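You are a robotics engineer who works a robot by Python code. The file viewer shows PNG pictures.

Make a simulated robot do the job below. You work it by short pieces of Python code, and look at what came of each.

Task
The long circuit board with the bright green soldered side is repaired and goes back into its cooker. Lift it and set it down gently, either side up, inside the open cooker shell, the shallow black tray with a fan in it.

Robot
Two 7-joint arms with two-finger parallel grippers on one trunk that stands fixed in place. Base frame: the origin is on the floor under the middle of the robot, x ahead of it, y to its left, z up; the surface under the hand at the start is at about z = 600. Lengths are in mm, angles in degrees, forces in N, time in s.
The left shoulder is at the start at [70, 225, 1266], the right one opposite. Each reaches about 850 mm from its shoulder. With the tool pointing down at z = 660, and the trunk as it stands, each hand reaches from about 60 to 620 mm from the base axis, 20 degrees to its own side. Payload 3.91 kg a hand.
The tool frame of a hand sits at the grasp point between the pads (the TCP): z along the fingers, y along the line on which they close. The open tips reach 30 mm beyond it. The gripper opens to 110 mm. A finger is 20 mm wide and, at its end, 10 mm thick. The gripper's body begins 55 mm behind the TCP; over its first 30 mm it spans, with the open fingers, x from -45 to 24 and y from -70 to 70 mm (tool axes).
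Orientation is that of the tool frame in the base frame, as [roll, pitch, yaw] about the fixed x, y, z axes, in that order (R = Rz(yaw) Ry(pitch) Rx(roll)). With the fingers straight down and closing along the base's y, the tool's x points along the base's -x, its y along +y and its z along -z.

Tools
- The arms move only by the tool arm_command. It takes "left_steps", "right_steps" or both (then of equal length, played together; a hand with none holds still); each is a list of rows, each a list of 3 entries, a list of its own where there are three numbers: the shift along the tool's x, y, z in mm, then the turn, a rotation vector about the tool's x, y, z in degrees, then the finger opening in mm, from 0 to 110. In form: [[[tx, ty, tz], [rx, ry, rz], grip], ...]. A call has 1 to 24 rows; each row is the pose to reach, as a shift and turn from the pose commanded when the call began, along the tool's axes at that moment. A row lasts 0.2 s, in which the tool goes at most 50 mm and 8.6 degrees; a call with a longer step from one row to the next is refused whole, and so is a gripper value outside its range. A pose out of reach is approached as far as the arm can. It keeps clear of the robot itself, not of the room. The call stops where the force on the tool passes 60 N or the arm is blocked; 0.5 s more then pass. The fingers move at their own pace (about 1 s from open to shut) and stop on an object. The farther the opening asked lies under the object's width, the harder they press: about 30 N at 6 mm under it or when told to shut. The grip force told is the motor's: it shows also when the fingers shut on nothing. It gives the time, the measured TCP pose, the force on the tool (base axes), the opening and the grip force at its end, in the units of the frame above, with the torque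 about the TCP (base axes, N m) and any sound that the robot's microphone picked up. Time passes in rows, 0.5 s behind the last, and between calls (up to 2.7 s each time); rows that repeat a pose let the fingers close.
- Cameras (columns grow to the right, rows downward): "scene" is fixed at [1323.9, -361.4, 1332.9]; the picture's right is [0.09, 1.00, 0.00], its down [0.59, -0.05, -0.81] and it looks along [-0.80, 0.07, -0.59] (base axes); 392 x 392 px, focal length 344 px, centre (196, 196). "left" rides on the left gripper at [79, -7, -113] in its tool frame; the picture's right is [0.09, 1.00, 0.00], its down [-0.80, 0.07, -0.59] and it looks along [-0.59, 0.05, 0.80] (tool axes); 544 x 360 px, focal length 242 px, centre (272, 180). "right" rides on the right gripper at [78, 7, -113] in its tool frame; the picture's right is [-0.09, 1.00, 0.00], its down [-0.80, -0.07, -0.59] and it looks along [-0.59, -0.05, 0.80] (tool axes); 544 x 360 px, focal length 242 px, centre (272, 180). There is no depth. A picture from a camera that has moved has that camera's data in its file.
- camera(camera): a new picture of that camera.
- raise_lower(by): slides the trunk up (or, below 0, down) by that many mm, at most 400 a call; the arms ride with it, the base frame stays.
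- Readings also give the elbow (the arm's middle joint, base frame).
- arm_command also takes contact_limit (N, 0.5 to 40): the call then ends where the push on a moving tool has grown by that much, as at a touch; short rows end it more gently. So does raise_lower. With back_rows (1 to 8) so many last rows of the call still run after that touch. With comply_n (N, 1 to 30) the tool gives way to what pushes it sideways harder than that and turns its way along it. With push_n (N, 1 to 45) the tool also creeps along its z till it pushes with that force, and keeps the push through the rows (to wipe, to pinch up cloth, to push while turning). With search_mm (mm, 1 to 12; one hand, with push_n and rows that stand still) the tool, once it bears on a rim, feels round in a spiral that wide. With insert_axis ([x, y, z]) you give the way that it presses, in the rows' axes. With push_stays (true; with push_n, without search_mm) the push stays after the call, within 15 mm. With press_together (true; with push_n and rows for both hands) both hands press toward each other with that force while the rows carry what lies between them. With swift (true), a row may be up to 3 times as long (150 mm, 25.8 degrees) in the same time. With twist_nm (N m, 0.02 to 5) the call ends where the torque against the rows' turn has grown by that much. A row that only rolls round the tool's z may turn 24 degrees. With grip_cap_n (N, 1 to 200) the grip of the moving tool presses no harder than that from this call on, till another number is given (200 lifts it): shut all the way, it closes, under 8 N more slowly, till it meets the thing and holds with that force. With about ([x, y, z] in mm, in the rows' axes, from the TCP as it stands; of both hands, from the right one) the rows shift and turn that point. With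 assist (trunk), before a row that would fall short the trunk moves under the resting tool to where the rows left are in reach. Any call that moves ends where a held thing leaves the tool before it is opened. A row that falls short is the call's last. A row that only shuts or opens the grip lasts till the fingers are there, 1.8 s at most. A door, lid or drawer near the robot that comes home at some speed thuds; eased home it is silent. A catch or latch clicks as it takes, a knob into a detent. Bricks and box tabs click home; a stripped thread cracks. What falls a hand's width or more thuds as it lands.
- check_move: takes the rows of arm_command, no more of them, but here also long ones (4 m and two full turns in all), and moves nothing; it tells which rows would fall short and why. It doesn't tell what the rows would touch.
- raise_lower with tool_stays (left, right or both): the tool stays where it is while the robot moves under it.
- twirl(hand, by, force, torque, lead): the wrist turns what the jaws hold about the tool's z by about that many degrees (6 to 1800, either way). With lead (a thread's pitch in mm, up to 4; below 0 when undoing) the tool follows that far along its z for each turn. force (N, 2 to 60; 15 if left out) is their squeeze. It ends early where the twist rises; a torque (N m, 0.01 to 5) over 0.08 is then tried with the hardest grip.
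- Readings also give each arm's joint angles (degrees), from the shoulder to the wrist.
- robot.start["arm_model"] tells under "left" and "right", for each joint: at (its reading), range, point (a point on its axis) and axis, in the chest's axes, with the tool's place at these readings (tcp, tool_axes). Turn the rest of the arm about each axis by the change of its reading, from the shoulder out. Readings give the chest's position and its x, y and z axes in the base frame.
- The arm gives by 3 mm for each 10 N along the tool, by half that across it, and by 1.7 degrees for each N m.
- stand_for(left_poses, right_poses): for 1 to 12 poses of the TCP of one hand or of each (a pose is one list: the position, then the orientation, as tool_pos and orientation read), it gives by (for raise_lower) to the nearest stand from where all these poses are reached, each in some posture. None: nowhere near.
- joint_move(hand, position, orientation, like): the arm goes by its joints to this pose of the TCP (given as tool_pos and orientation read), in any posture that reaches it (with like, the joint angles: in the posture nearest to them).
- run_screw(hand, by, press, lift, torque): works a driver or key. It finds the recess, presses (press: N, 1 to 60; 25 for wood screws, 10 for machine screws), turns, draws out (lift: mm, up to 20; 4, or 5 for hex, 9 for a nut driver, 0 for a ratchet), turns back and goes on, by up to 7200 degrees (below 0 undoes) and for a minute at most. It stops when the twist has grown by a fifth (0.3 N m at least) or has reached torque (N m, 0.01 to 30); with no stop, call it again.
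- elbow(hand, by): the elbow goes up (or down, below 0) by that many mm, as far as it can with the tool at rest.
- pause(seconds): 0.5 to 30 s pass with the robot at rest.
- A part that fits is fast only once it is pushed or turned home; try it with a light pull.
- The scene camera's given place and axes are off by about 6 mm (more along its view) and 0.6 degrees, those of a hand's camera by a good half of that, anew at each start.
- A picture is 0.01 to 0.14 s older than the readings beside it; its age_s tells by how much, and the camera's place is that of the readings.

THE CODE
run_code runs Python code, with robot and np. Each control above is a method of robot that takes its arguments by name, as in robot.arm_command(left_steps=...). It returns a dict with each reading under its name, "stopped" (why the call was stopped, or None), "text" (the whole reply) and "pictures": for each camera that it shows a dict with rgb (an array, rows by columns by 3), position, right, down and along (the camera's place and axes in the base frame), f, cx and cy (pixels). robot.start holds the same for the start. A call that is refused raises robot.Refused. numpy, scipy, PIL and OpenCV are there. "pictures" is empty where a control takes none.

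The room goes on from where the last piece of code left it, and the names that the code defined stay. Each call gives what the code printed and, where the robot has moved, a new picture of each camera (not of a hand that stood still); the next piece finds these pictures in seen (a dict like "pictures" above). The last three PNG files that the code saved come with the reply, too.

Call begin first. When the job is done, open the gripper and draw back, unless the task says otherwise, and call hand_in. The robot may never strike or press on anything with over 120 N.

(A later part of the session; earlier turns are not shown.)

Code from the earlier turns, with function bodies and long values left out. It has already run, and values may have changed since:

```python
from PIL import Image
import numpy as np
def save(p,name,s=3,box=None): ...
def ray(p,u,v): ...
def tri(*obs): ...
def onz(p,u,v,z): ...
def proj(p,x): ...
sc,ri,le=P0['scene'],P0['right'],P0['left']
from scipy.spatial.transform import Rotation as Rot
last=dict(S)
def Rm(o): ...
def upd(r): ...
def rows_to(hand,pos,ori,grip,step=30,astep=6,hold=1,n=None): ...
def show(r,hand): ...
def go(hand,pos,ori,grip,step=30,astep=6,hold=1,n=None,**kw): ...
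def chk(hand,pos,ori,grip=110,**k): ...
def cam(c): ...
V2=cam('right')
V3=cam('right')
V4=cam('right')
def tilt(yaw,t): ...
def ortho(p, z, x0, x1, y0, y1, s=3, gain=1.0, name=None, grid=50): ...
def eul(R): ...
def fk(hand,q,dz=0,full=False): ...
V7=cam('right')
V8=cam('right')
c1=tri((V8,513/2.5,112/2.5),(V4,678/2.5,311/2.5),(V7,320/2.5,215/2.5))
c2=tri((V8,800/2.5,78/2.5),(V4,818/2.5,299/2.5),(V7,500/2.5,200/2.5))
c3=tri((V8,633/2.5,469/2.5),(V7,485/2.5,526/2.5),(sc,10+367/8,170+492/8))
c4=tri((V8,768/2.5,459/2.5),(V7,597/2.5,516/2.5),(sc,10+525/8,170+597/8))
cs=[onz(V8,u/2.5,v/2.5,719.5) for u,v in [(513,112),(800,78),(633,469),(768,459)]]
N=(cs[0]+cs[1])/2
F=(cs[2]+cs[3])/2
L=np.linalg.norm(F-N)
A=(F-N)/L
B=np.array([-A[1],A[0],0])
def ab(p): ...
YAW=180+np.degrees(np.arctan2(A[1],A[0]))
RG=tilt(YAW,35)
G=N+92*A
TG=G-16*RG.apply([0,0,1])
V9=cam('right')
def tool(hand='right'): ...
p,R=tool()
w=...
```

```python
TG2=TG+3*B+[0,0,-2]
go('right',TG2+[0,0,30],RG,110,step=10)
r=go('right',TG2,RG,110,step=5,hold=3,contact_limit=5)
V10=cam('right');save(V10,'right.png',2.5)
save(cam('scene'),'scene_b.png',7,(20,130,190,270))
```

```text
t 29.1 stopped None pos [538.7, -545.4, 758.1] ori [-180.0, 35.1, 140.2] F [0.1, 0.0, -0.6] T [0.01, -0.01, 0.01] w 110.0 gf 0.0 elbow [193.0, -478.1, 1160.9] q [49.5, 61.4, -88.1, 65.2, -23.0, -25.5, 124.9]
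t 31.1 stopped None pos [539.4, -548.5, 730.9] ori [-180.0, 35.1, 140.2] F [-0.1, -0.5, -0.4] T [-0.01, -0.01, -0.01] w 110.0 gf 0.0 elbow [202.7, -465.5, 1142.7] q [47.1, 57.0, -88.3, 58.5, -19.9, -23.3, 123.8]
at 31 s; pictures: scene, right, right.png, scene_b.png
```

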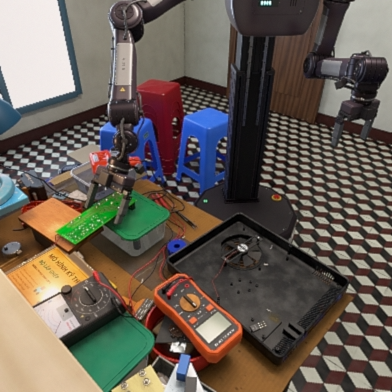

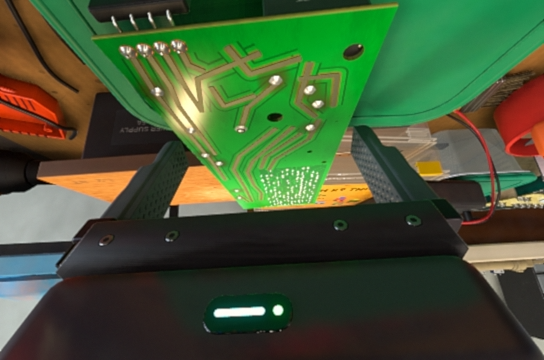

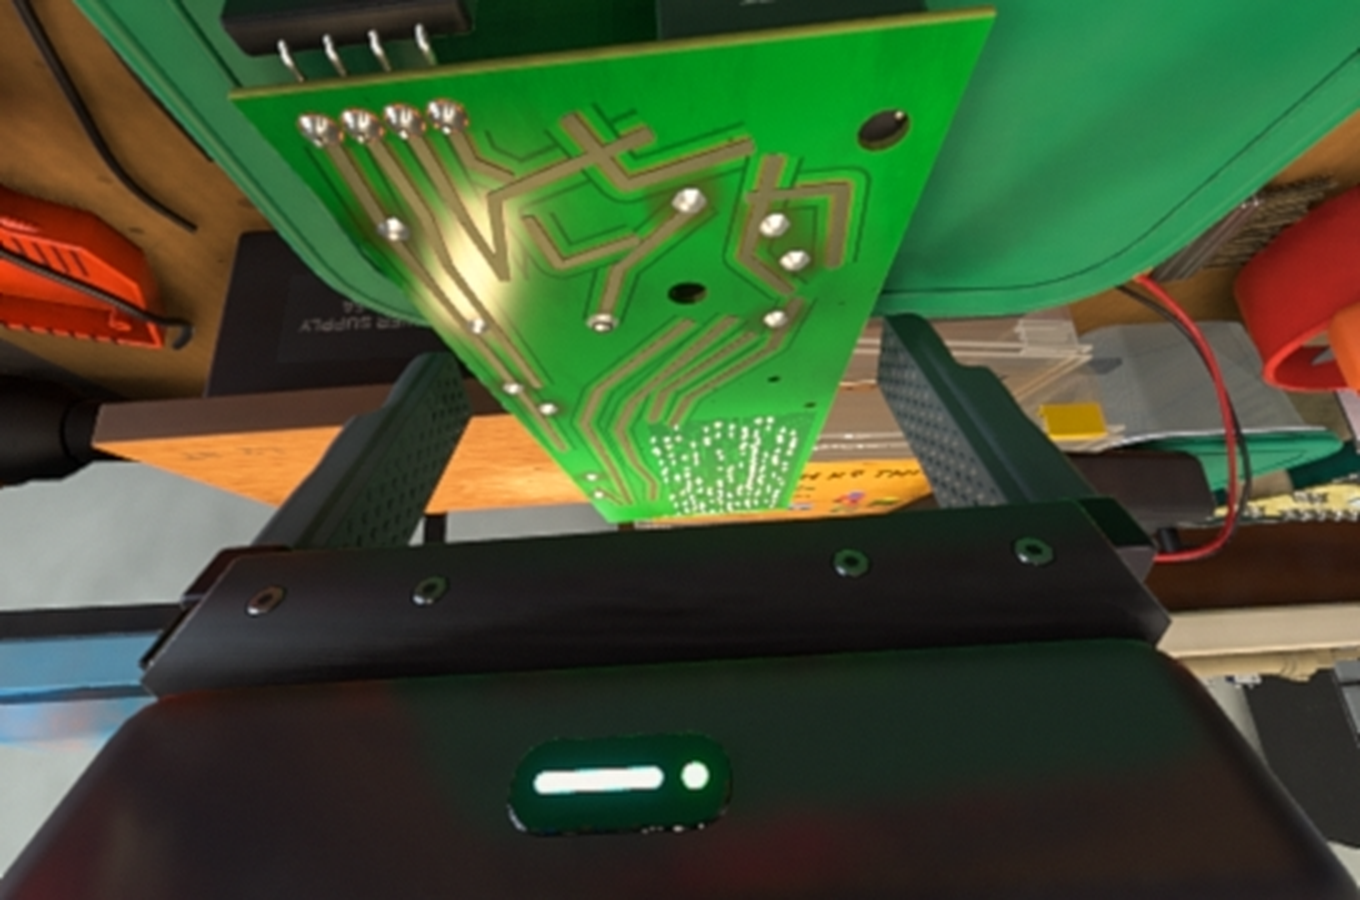

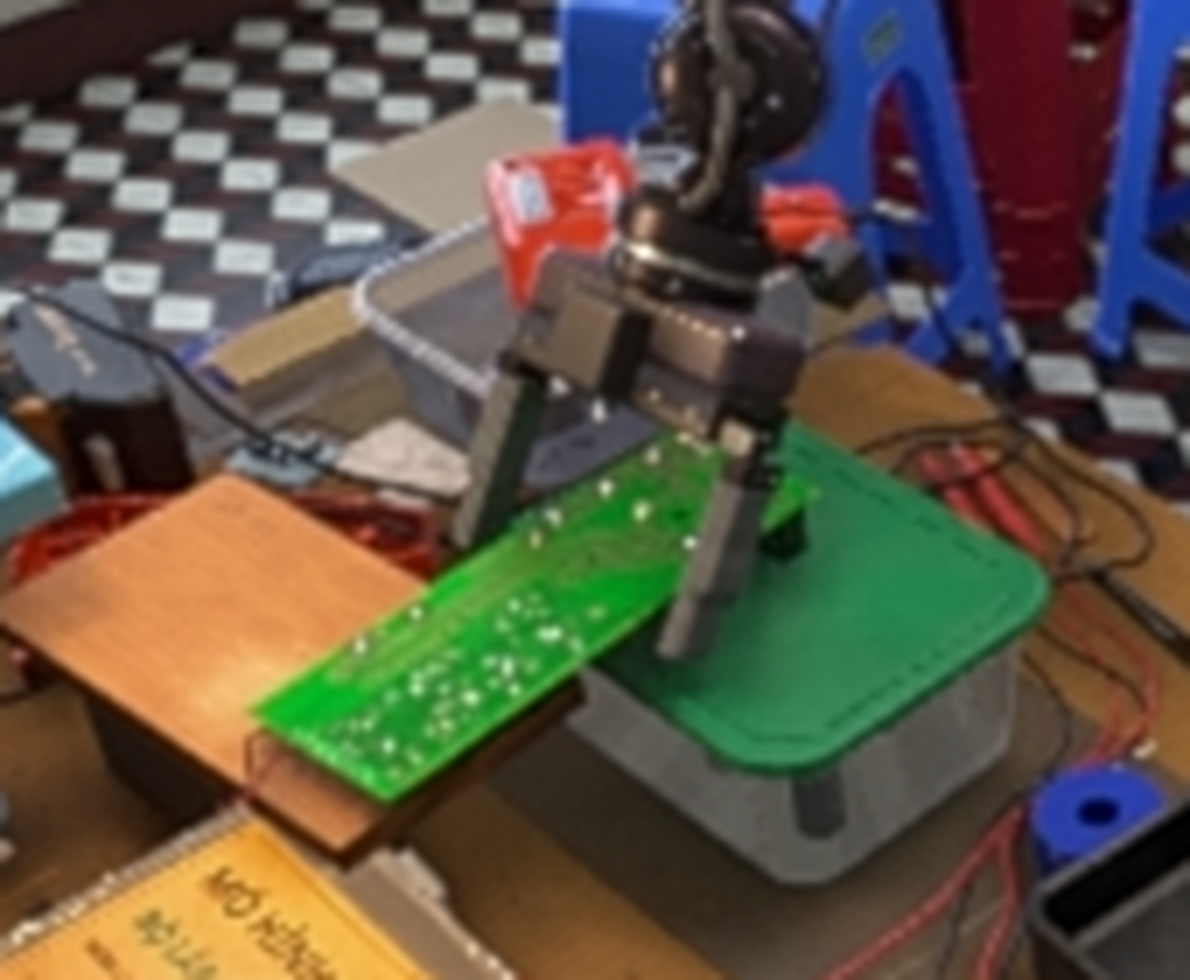

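```python
p,R=tool()
for a,b in [((232,100),(513,112)),((994,14),(800,78)),((610,522),(633,469)),((773,379),(741,295)),((601,323),(645,242)),((477,326),(580,243))]:
    w=tri((V10,a[0]/2.5,a[1]/2.5),(V8,b[0]/2.5,b[1]/2.5));print(w,ab(w[0]),R.inv().apply(w[0]-p).round(1))
for a,b in [((773,379),(766,233)),((601,323),(612,151)),((477,326),(500,152)),((810,405),(801,271))]:
    w=tri((V10,a[0]/2.5,a[1]/2.5),(V9,b[0]/2.5,b[1]/2.5));print(w,ab(w[0]),R.inv().apply(w[0]-p).round(1))
for uv in [(232,100),(450,347),(530,436),(610,522),(994,14),(880,296),(830,405)]:
    q=onz(V10,uv[0]/2.5,uv[1]/2.5,718);print(uv,ab(q),R.inv().apply(q-p).round(1))
```

```text
(array([ 447.6, -527.8,  717.5]), [0.5, 0.5]) [  1.  -41.3 717.5] [ 76.2 -42.9 -37.2]
(array([ 502.7, -465.4,  712.8]), [0.0, 0.0]) [  3.4  41.9 712.8] [ 77.   40.4 -32. ]
(array([ 625.1, -676.6,  716.6]), [0.0, 0.0]) [232.6 -42.1 716.6] [-112.7  -43.6   96.7]
(array([ 556. , -532.5,  715.6]), [0.5, 0.5]) [ 87.3  24.4 715.6] [ 6.7 22.9 14. ]
(array([ 508. , -538.2,  716.7]), [0.7, 0.7]) [ 54.1 -10.7 716.7] [ 33.3 -12.2  -6. ]
(array([ 491.1, -554.2,  717. ]), [0.6, 0.6]) [ 51.3 -33.8 717. ] [ 35.4 -35.3  -7.9]
(array([ 554.7, -531.7,  716.4]), [0.5, 0.5]) [ 85.8  24.2 716.4] [ 7.5 22.7 12.4]
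(array([ 507.3, -537.6,  717.2]), [0.5, 0.5]) [ 53.2 -10.6 717.2] [ 33.8 -12.2  -7. ]
(array([ 490.5, -553.6,  717.2]), [0.3, 0.3]) [ 50.5 -33.7 717.2] [ 35.9 -35.2  -8.5]
(array([ 576.2, -535. ,  716.3]), [0.5, 0.5]) [104.5  35.4 716.3] [-7.7 33.9 23.2]
(232, 100) [ -0.  -40.9 718. ] [ 76.8 -42.4 -38.2]
(450, 347) [ 55.9 -41.6 718. ] [ 31.1 -43.1  -6.1]
(530, 436) [107.6 -41.7 718. ] [-11.3 -43.2  23.7]
(610, 522) [226.1 -41.  718. ] [-108.2  -42.5   91.8]
(994, 14) [-6.00e-01  3.91e+01  7.18e+02] [ 77.3  37.6 -38.6]
(880, 296) [ 50.4  40.1 718. ] [35.6 38.6 -9.3]
(830, 405) [101.2  39.5 718. ] [-6. 38. 20.]
at 31 s; pictures: none, as the robot has not moved
```

```python
def rel(hand,dw,grip,n=1,hold=1,rv=(0,0,0),**kw):
    p,R=tool(hand);d=R.inv().apply(dw);rv=np.array(rv,float)
    rows=[[list(map(float,d*(i+1)/n)),list(map(float,rv*(i+1)/n)),float(grip)] for i in range(n)]
    rows+= [rows[-1]]*hold
    r=upd(robot.arm_command(**{hand+'_steps':rows},**kw));show(r,hand)
    for l in r['text'].split('\n'):
        if any(k in l.lower() for k in ('sound','mean','short','heard','stop')): print('  ',l)
    return r
rel('right',[0,0,-3],110,n=2,contact_limit=5)
r=upd(robot.pause(seconds=1.5));print(r['text']);F0=np.array(r['right_contact_force']);T0=np.array(r['right_torque'])
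rel('right',[0,0,0],90,n=1,hold=1)
r=rel('right',[0,0,0],70,n=1,hold=5,grip_cap_n=25)
V11=cam('right');save(V11,'right.png',2.5)
```

```text
t 31.9 stopped None pos [538.0, -548.6, 727.5] ori [-180.0, 35.1, 140.2] F [0.2, 0.1, 0.8] T [0.01, -0.02, 0.0] w 110.0 gf 0.0 elbow [204.0, -466.5, 1142.2] q [46.8, 56.7, -88.4, 57.9, -19.4, -23.1, 123.7]
t: 33.4
left_tool_pos: [399.2, 200.0, 863.2]
left_orientation: [-179.8, -0.1, -159.8]
left_contact_force: [0.3, 0.7, 0.5]
left_mean force: [0.06, 0.11, 0.11]
left_torque: [0.0, 0.0, -0.03]
left_width: 110.2
left_finger_force: 0.0
left_joint angles: [-8.2, -3.7, 0.6, 115.4, -11.2, -107.2, 29.6]
left_elbow: [44.9, 206.2, 966.4]
right_tool_pos: [538.1, -548.4, 727.5]
right_orientation: [-180.0, 35.1, 140.2]
right_contact_force: [-0.2, 0.4, 0.7]
right_mean force: [-0.17, 0.01, 0.03]
right_torque: [0.01, -0.04, -0.02]
right_width: 110.0
right_finger_force: 0.1
right_joint angles: [46.8, 56.7, -88.4, 57.9, -19.5, -23.1, 123.8]
right_elbow: [202.7, -465.8, 1139.8]
trunk travel left (down, up): [-761.0, 179.0]
chest position: [2.3, -1.8, 1265.5]
chest axes: [[1.0, 0.0, -0.0031], [0.0, 1.0, 0.0016], [0.0031, -0.0016, 1.0]]
t 34.4 stopped None pos [538.0, -549.0, 728.2] ori [-180.0, 35.0, 140.2] F [0.4, 0.1, -0.1] T [-0.01, -0.02, 0.03] w 89.9 gf 0.0 elbow [201.1, -465.4, 1141.8] q [46.8, 56.8, -88.3, 58.1, -19.6, -23.1, 123.8]
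   left_mean force: [0.18, -0.19, -0.18]
   right_mean force: [-0.1, 0.02, -0.4]
t 36.4 stopped None pos [538.1, -549.1, 727.8] ori [180.0, 34.9, 140.2] F [-0.4, 1.3, 2.5] T [-0.07, -0.03, -0.01] w 81.7 gf 23.0 elbow [203.8, -463.8, 1143.6] q [46.8, 56.7, -88.3, 57.8, -19.7, -22.9, 123.7]
   left_mean force: [0.27, -0.1, 0.07]
   right_mean force: [0.05, 0.25, 0.8]
at 36 s; pictures: scene, right, right.png
```

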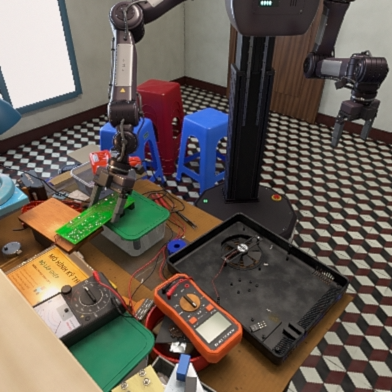

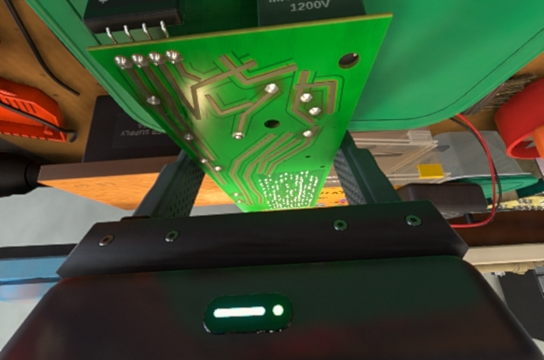

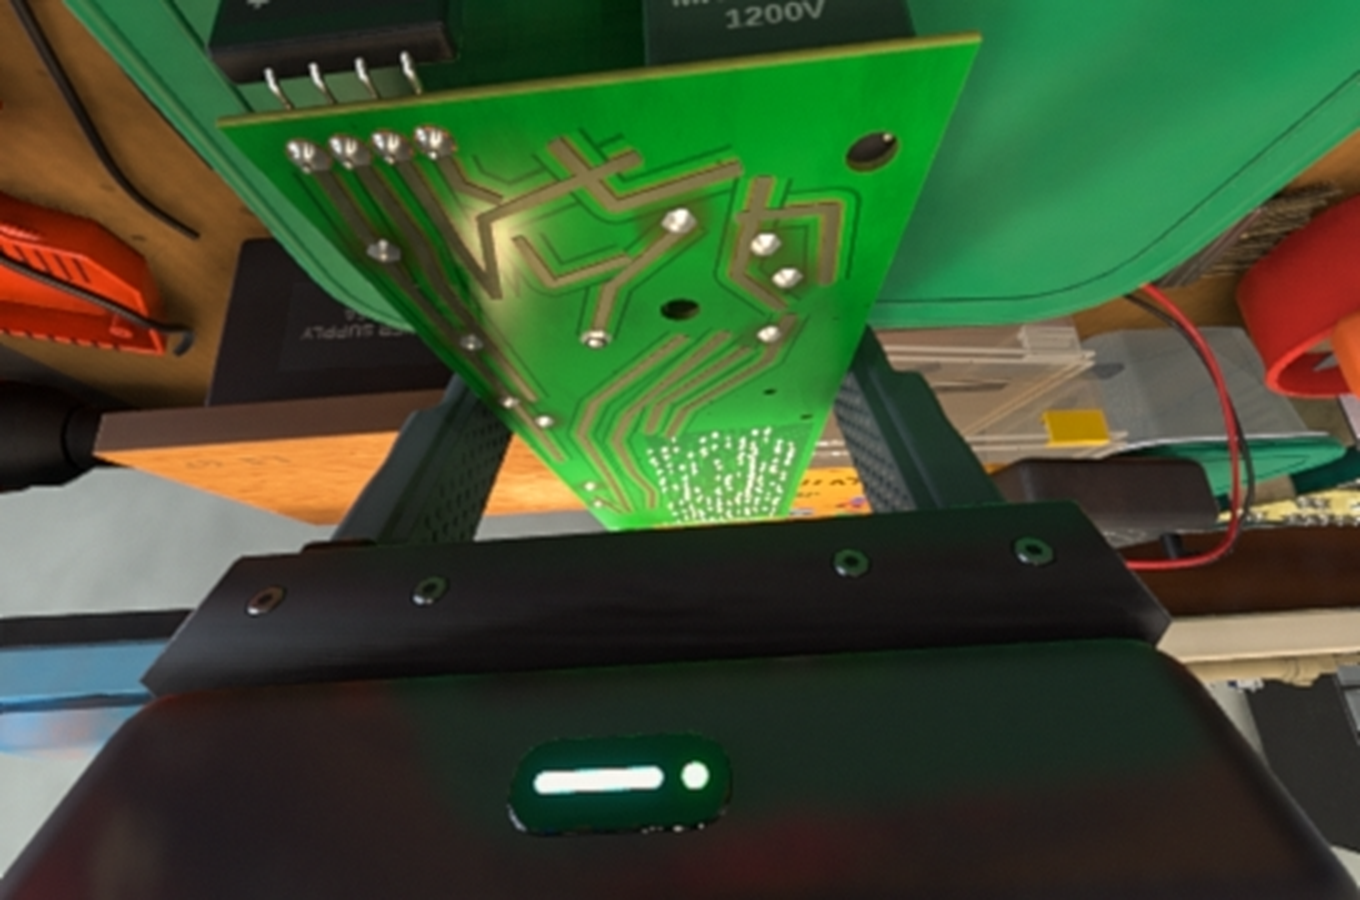

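```python
PG,RGm=tool()
r=rel('right',[0,0,20],70,n=8,hold=2)
r=upd(robot.pause(seconds=1.5));print(r['right_mean force'],r['right_torque'],r['right_width'])
V12=cam('right');save(V12,'right.png',2.5)
save(cam('scene'),'scene_b.png',7,(20,130,190,270))
```

```text
t 38.5 stopped None pos [540.1, -547.8, 747.9] ori [180.0, 34.7, 140.2] F [-0.6, -1.3, -1.6] T [0.01, 0.04, 0.01] w 81.7 gf 23.2 elbow [198.1, -474.3, 1153.9] q [48.0, 59.6, -87.0, 62.3, -22.2, -24.5, 123.9]
   left_mean force: [0.03, -0.37, -0.04]
   right_mean force: [0.13, 0.03, -1.65]
[0.05, 0.05, -1.61] [-0.02, 0.03, -0.04] 81.7
at 40 s; pictures: scene, right, right.png, scene_b.png
```

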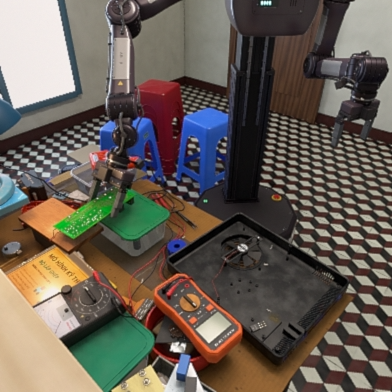

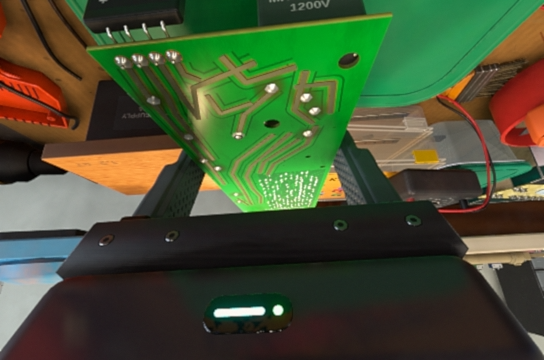

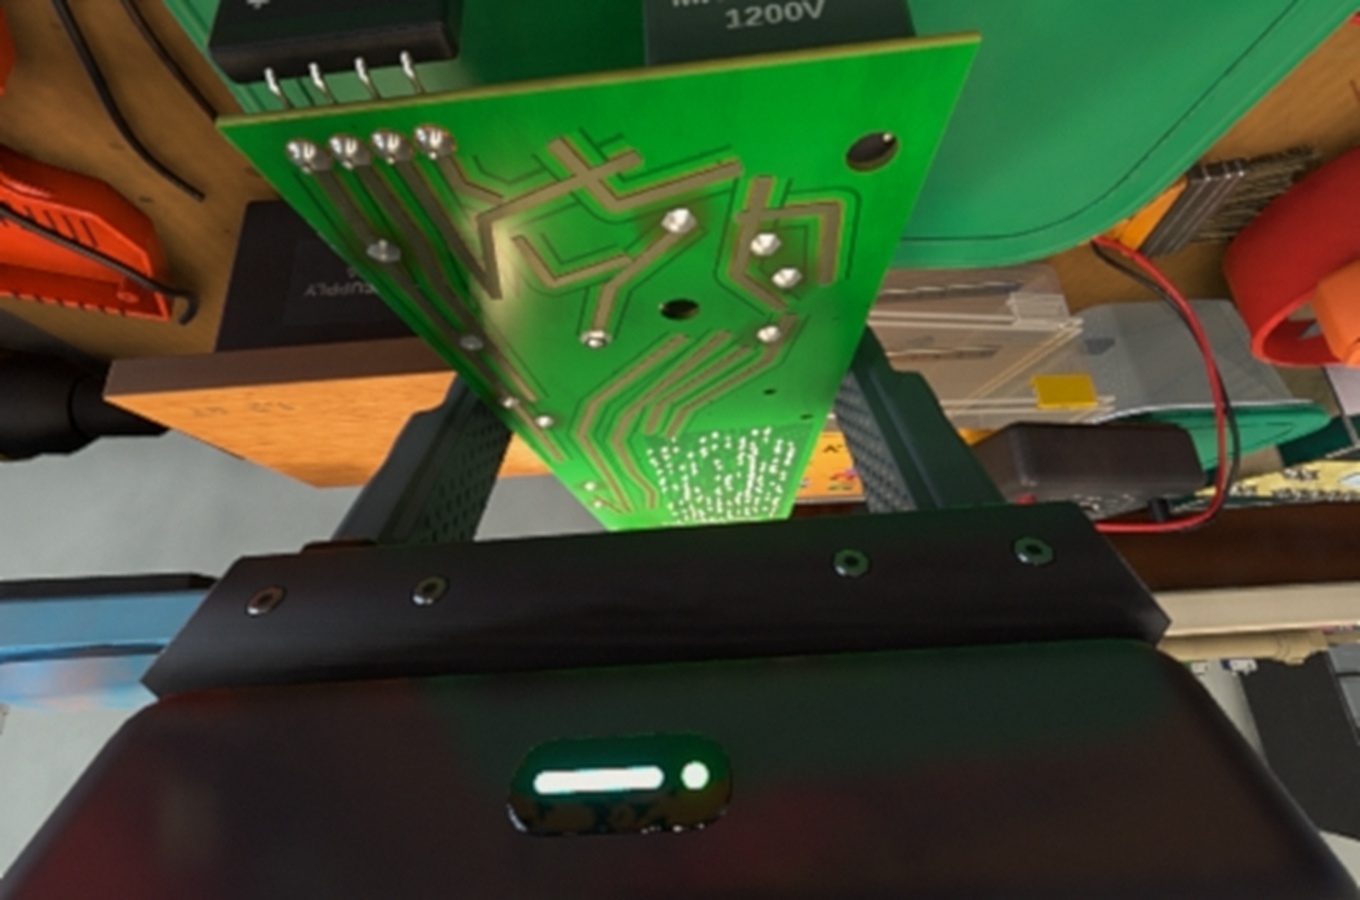

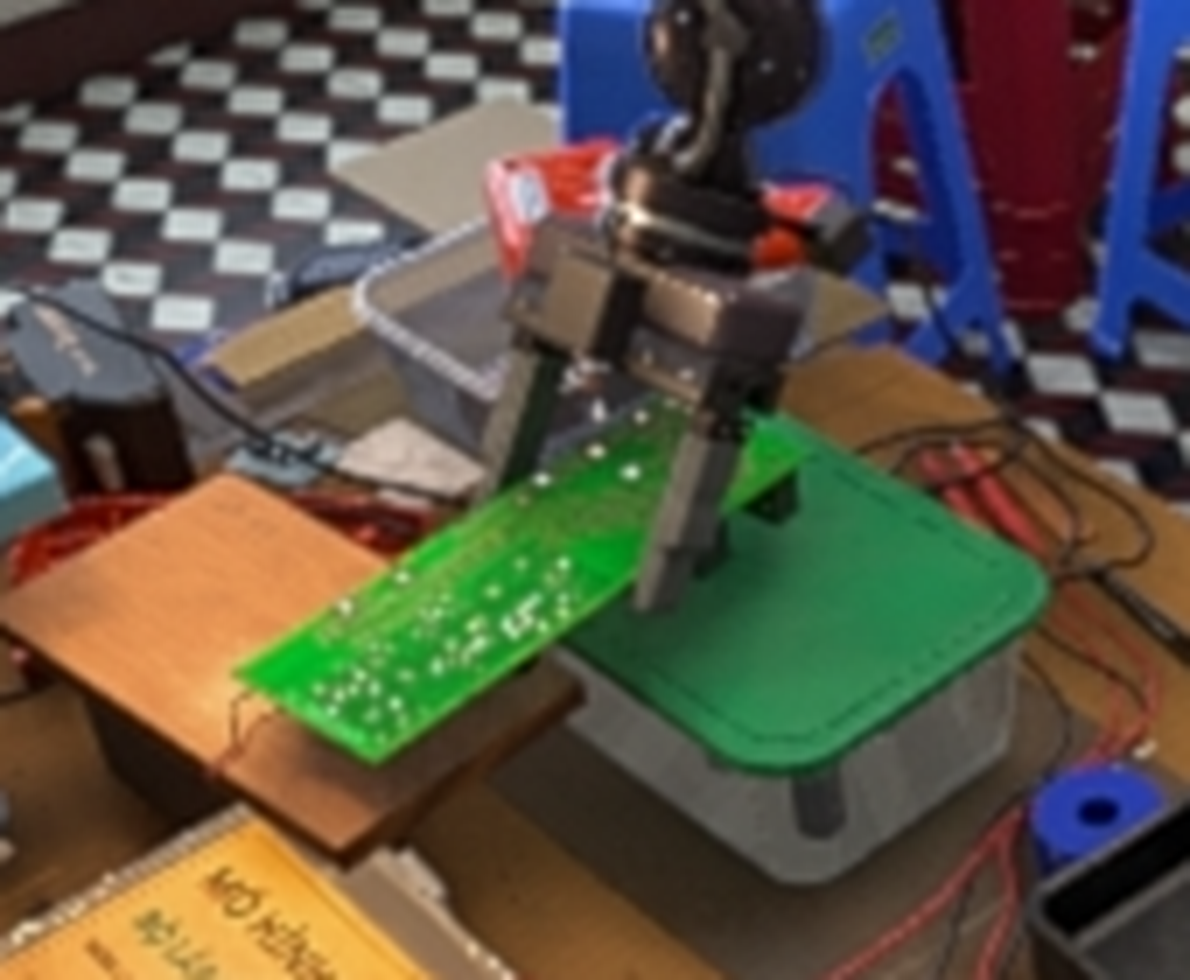

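```python
print('cream shelf corner',tri((V2,810/2.5,392/2.5),(V3,662/2.5,55/2.5)))
go('right',[535,-540,850],RG,70,step=12)
c=chk('right',[540,-260,880],tilt(150,35),70)
if 'every row' in c['text']: go('right',[540,-260,880],tilt(150,35),70,step=18)
for pos,yaw,t in [([400,180,800],180,50),([400,150,800],160,55),([420,120,800],140,55),([400,100,780],130,55),([400,100,820],180,60)]:
    print(pos,yaw,t);chk('left',pos,tilt(yaw,t))
```

```text
cream shelf corner (array([ 723.2, -825.4,  766.8]), [0.0, 0.0])
t 42.2 stopped None pos [531.3, -539.7, 849.7] ori [-179.9, 35.4, 140.3] F [-0.3, -0.9, -2.5] T [0.02, 0.02, -0.05] w 81.7 gf 23.2 elbow [157.9, -505.3, 1207.6] q [54.9, 72.8, -82.7, 82.5, -35.1, -31.0, 128.0]
every row is in reach
t 46.0 stopped None pos [540.6, -260.8, 879.7] ori [179.8, 34.7, 149.6] F [-0.1, -0.5, -2.7] T [0.01, 0.04, -0.01] w 81.7 gf 23.0 elbow [250.4, -435.6, 1161.4] q [57.7, 48.9, -77.8, 98.3, -64.9, -55.3, 155.7]
[400, 180, 800] 180 50
every row is in reach
[400, 150, 800] 160 55
every row is in reach
[420, 120, 800] 140 55
every row is in reach
[400, 100, 780] 130 55
every row is in reach
[400, 100, 820] 180 60
every row is in reach
at 46 s; pictures: scene, right
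```

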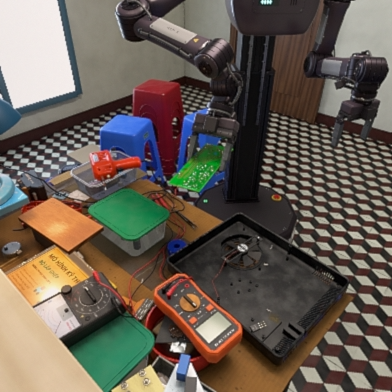

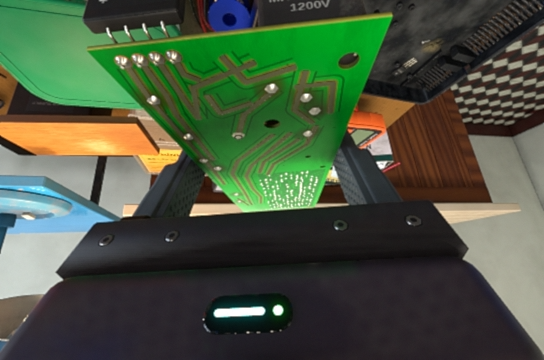

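```python
c=chk('left',[440,130,870],tilt(125,78))
if 'every row' in c['text']: go('left',[440,130,870],tilt(125,78),110)
c=chk('right',[570,-90,850],tilt(190,35),70)
```

```text
left hand would fall short: row 4, 5, 6, 7, 8, 9, 10, 11, 12, 13, 14, 15, 16, 17, 18 (row 4: the arm would meet the robot's body; short by 2.0 mm and 3.0 degrees; another posture of the arm reaches the last pose; with assist the robot looks for a place from which the rows are in reach)
every row is in reach
at 46 s; pictures: scene
```

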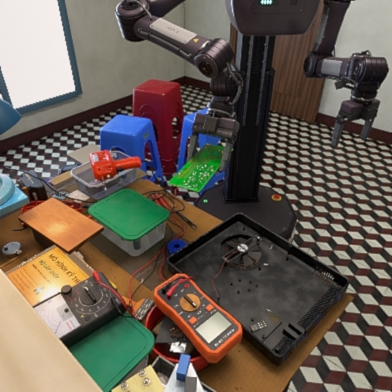

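```python
for pos,yaw,t in [([420,130,800],130,70),([420,130,800],125,78),([400,130,820],130,75),([400,130,780],120,78),([420,140,800],140,75),([380,140,820],140,75)]:
    print(pos,yaw,t);chk('left',pos,tilt(yaw,t))
```

```text
[420, 130, 800] 130 70
left hand would fall short: row 5, 6, 7, 8, 9, 10, 11, 12, 13, 14, 15, 16 (row 5: the arm would meet the robot's body; short by 6.0 mm and 6.0 degrees; another posture of the arm reaches the last pose; with assist the robot looks for a place from which the rows are in reach)
[420, 130, 800] 125 78
left hand would fall short: row 4, 5, 6, 7, 8, 9, 10, 11, 12, 13, 14, 15, 16, 17, 18 (row 4: the arm would meet the robot's body; short by 3.0 mm and 3.0 degrees; another posture of the arm reaches the last pose; with assist the robot looks for a place from which the rows are in reach)
[400, 130, 820] 130 75
left hand would fall short: row 5, 6, 7, 8, 9, 10, 11, 12, 13, 14, 15, 16, 17 (row 5: the arm would meet the robot's body; short by 5.0 mm and 6.0 degrees; another posture of the arm reaches the last pose; with assist the robot looks for a place from which the rows are in reach)
[400, 130, 780] 120 78
left hand would fall short: row 4, 5, 6, 7, 8, 9, 10, 11, 12, 13, 14, 15, 16, 17, 18 (row 4: the arm would meet the robot's body; short by 5.0 mm and 5.0 degrees; another posture of the arm reaches the last pose; with assist the robot looks for a place from which the rows are in reach)
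[420, 140, 800] 140 75
every row is in reach
[380, 140, 820] 140 75
every row is in reach
at 46 s; pictures: scene
```

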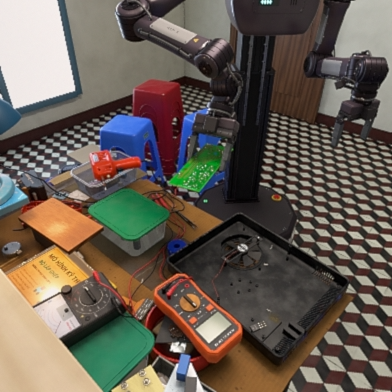

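```python
go('left',[420,140,800],tilt(140,75),110)
c=chk('right',[570,-80,795],tilt(195,35),70)
if 'every row' in c['text']: go('right',[570,-80,795],tilt(195,35),70,step=15,astep=4,hold=2)
W1=cam('left');save(W1,'left.png',2.5);print(W1['position'])
```

```text
t 49.5 stopped None pos [419.3, 141.7, 800.1] ori [179.5, 74.7, 139.3] F [-0.1, -0.3, -0.1] T [0.0, 0.01, 0.01] w 110.2 gf 0.1 elbow [-37.1, 248.5, 984.9] q [-24.0, 3.7, 11.7, 93.8, -49.8, 3.4, -9.6]
every row is in reach
t 53.6 stopped None pos [568.9, -80.5, 793.8] ori [-179.6, 35.1, -164.7] F [0.4, 0.9, -2.5] T [-0.01, 0.0, 0.02] w 81.7 gf 23.0 elbow [304.7, -365.5, 1142.3] q [63.2, 31.3, -101.3, 83.7, -26.2, -36.1, 107.3]
[316. 220. 754.]
at 54 s; pictures: scene, right, left, left.png
```

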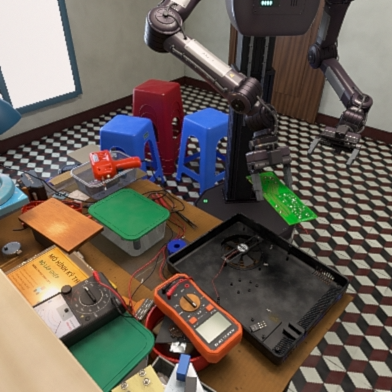

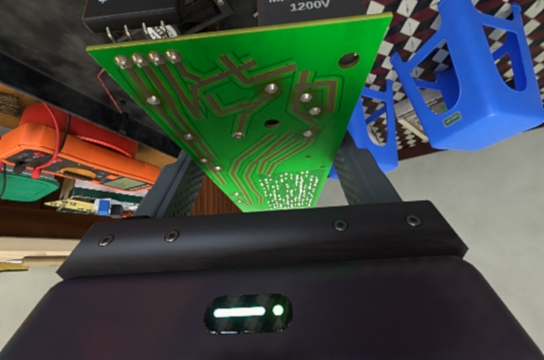

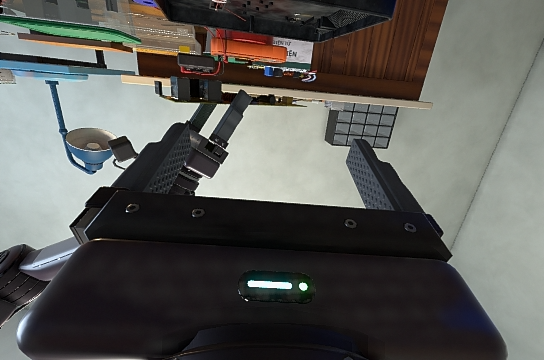

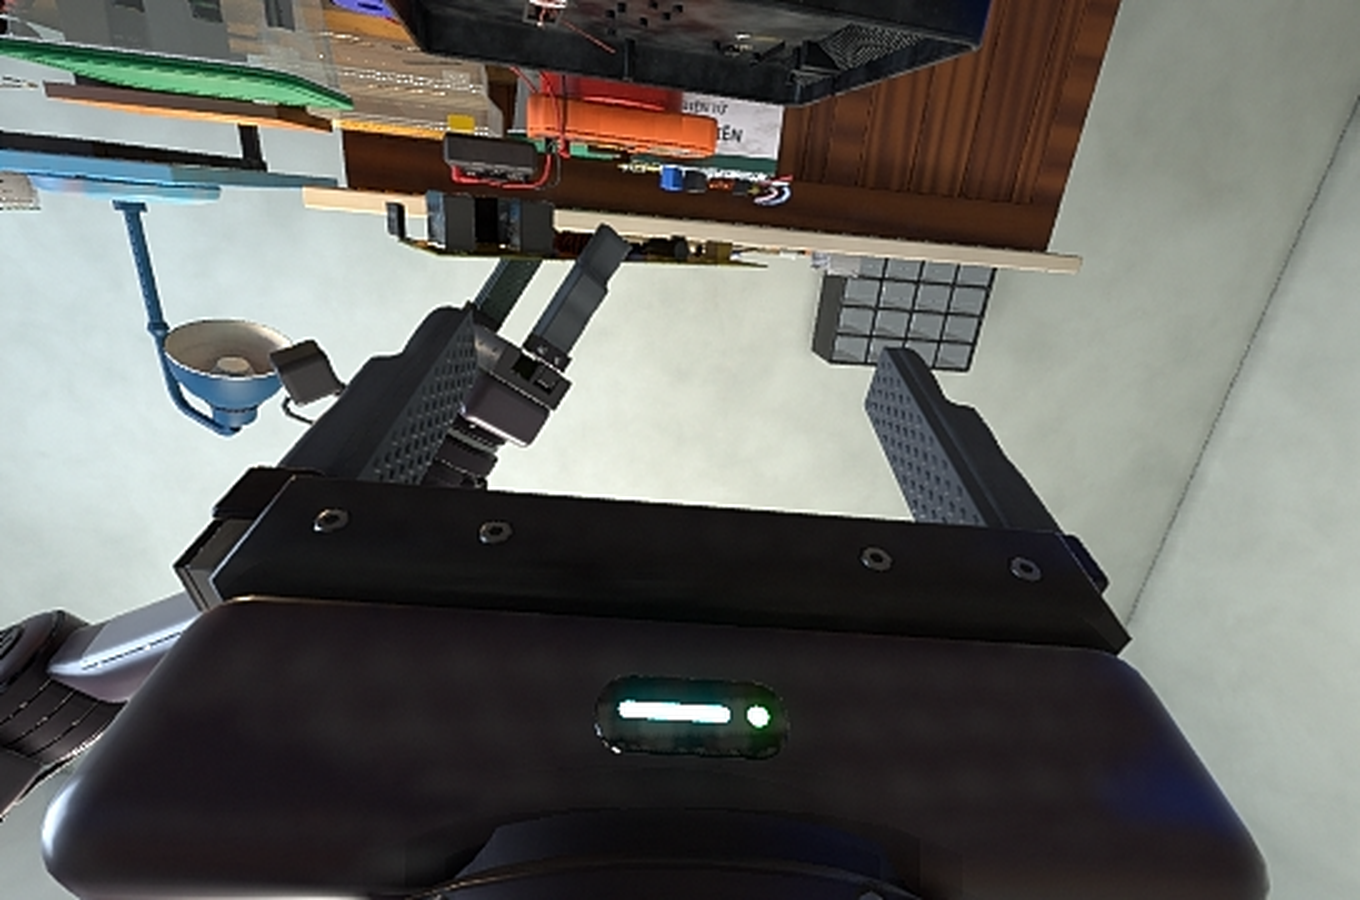

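```python
def savef(p,name,s,box,gain=1.6):
    a=(255*(np.asarray(p['rgb'])/255.)**(1/gain)).astype(np.uint8)
    im=Image.fromarray(a).crop(box);im=im.resize((int(im.width*s),int(im.height*s)),Image.LANCZOS);im.save(name)
W1pose=tool()
savef(W1,'w1.png',8,(145,60,320,130))
c=chk('right',[570,-15,825],tilt(215,35),70)
if 'every row' in c['text']: go('right',[570,-15,825],tilt(215,35),70,step=12,astep=4,hold=2)
W2=cam('left');W2pose=tool();save(W2,'left.png',2.5)
savef(W2,'w2.png',6,(160,70,400,170))
```

```text
every row is in reach
t 55.5 stopped None pos [571.9, -14.2, 826.2] ori [180.0, 34.8, -144.5] F [0.3, -0.5, -1.8] T [0.02, 0.0, 0.01] w 81.7 gf 22.9 elbow [327.5, -342.1, 1161.8] q [68.5, 26.6, -101.9, 82.2, -29.5, -24.0, 95.9]
at 56 s; pictures: scene, right, w1.png, left.png, w2.png
```

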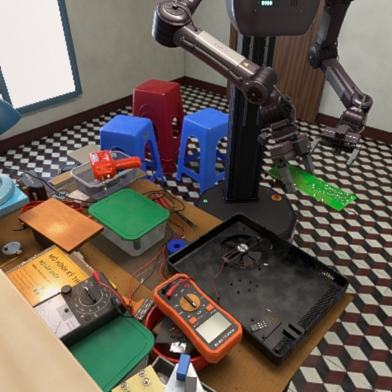

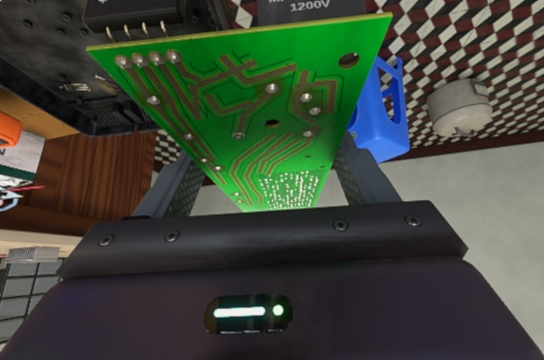

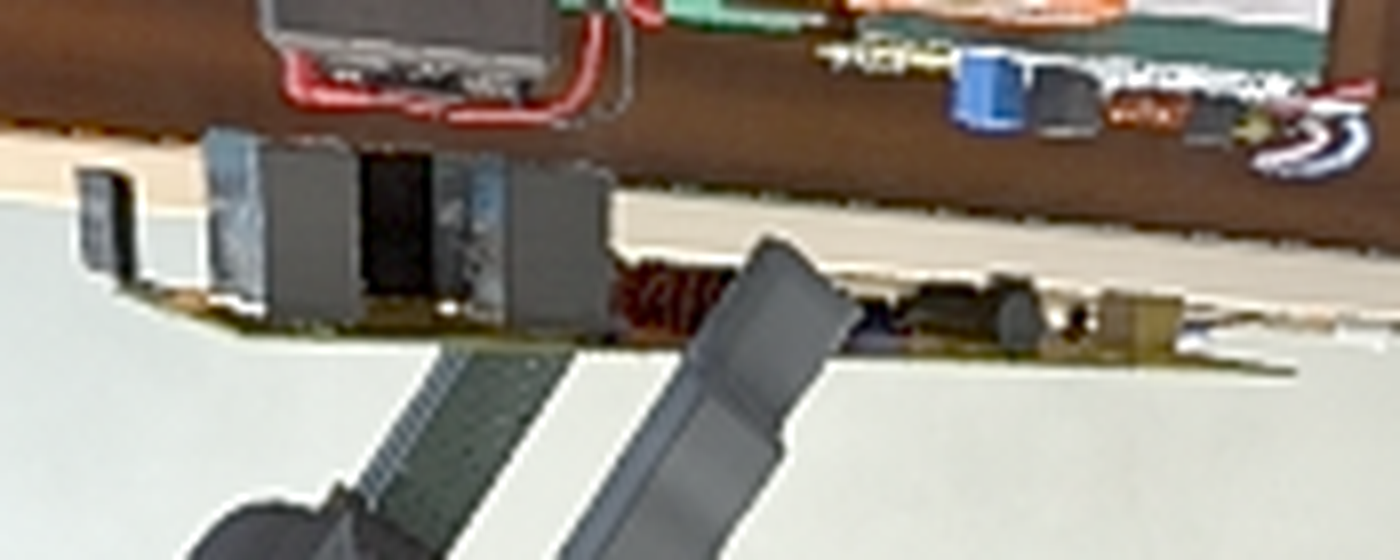

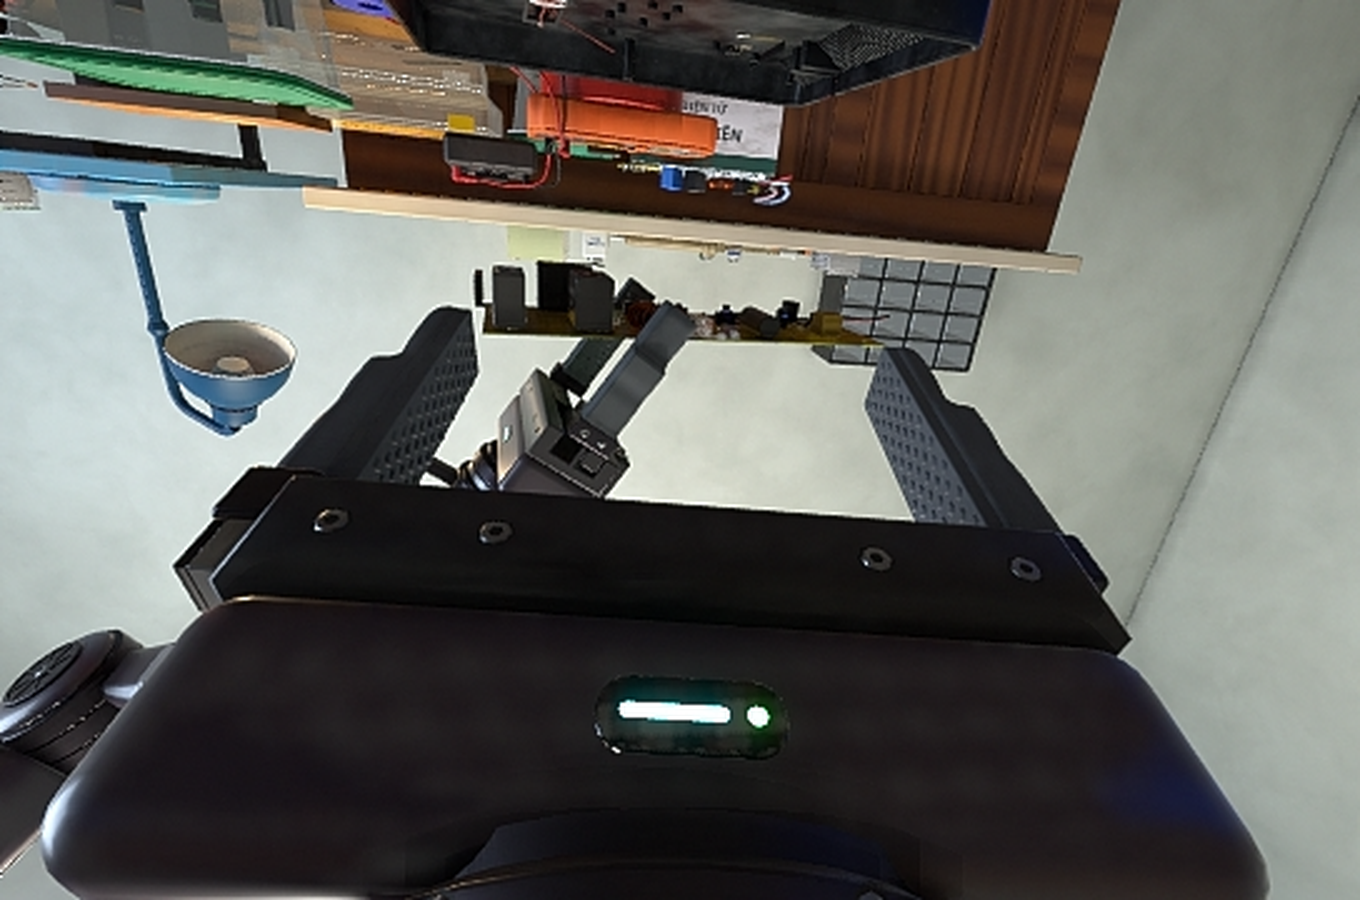

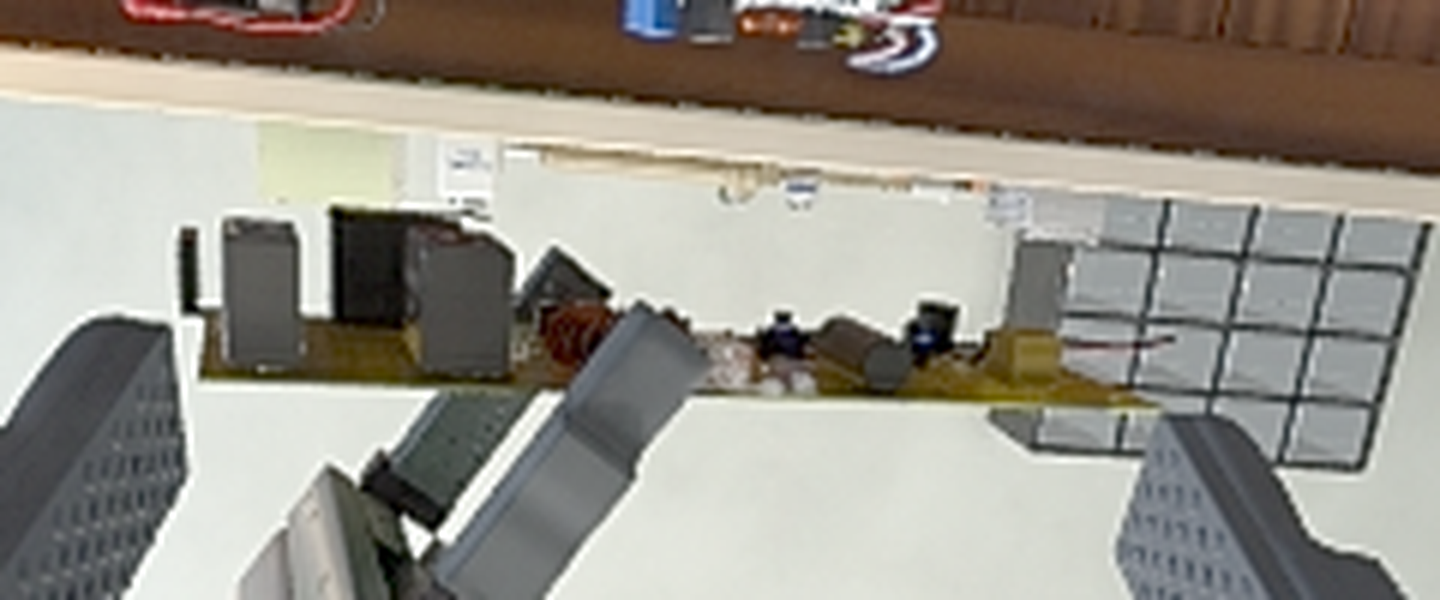

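```python
c=chk('right',[570,-15,930],tilt(215,35),70)
if 'every row' in c['text']: go('right',[570,-15,930],tilt(215,35),70,step=15,astep=4,hold=2)
W3=cam('left');W3pose=tool();save(W3,'left.png',2.5)
# board frame in tool frame
Nb=N.copy();Nb[2]=716.8;Nb+=0.6*B
Rb0=Rot.from_matrix(np.c_[A,B,[0,0,1]])
Rtb=RGm.inv()*Rb0;ptb=RGm.inv().apply(Nb-PG)
def boardpose(pose): p,R=pose;return p+R.apply(ptb),R*Rtb
def camin(c,pose):
    o,R=boardpose(pose);d=dict(c);d['position']=R.inv().apply(c['position']-o)
    for k in('right','down','along'): d[k]=R.inv().apply(c[k])
    return d
b1,b2,b3=camin(W1,W1pose),camin(W2,W2pose),camin(W3,W3pose)
f1=lambda u,v:(b1,145+u/8,60+v/8);f2=lambda u,v:(b2,160+u/6,70+v/6)
def onb(o,b):
    oo,d=ray(*o);return (oo+d*(b-oo[1])/d[1]).round(1)
for nm,a,b in [('pcb near',(245,335),(200,378)),('pcb far',(1295,372),(1160,408)),('cap2 far',(608,175),(512,250)),('cap1 near',(265,148),(225,233)),('trafo',(1180,300),(1060,335)),('lying cap',(1020,280),(886,343)),('finger',(770,238),(642,302))]:
    print(nm,tri(f1(*a),f2(*b)),onb(f2(*b),41),onb(f2(*b),35),onb(f1(*a),41),onb(f1(*a),35))
savef(W3,'w3.png',6,(160,120,400,220))
```

```text
every row is in reach
t 57.5 stopped None pos [566.8, -16.9, 930.6] ori [179.6, 35.0, -145.5] F [-0.5, 0.2, -1.6] T [-0.02, -0.01, -0.03] w 81.7 gf 23.1 elbow [327.8, -365.6, 1204.6] q [77.1, 31.9, -95.1, 94.7, -44.3, -25.2, 106.0]
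pcb near (array([ 5.3, 44.6, -2.1]), [1.0, 1.0]) [ 4.9 41.  -2.4] [ 4.7 35.  -1.2] [ 6.7 41.  -0.9] [ 8.4 35.  -0.4]
pcb far (array([216.5,  50.6,  -2.1]), [0.9, 0.9]) [222.7  41.   -0.9] [227.   35.    0.3] [226.7  41.   -0.5] [232.6  35.   -0. ]
cap2 far (array([ 66.2,  39.4, -28.7]), [0.9, 0.9]) [ 65.5  41.  -29.7] [ 66.6  35.  -29. ] [ 65.8  41.  -27.8] [ 68.6  35.  -27.9]
cap1 near (array([ 10.9,  40.2, -28.7]), [1.4, 1.4]) [ 10.4  41.  -30.1] [ 10.4  35.  -29.5] [ 11.2  41.  -27.3] [ 13.   35.  -27.4]
trafo (array([198.7,  32. , -14.6]), [1.3, 1.3]) [192.5  41.  -17.1] [196.2  35.  -16.2] [191.8  41.  -13.8] [197.   35.  -13.6]
lying cap (array([146.2,  47.9, -15.5]), [0.5, 0.5]) [149.7  41.  -13.9] [152.4  35.  -12.9] [151.   41.  -15.7] [155.4  35.  -15.5]
finger (array([ 91.5,  48.9, -20.9]), [0.8, 0.8]) [ 93.3  41.  -20.5] [ 94.9  35.  -19.7] [ 96.3  41.  -20. ] [ 99.7  35.  -19.8]
at 57 s; pictures: scene, right, left.png, w3.png
```

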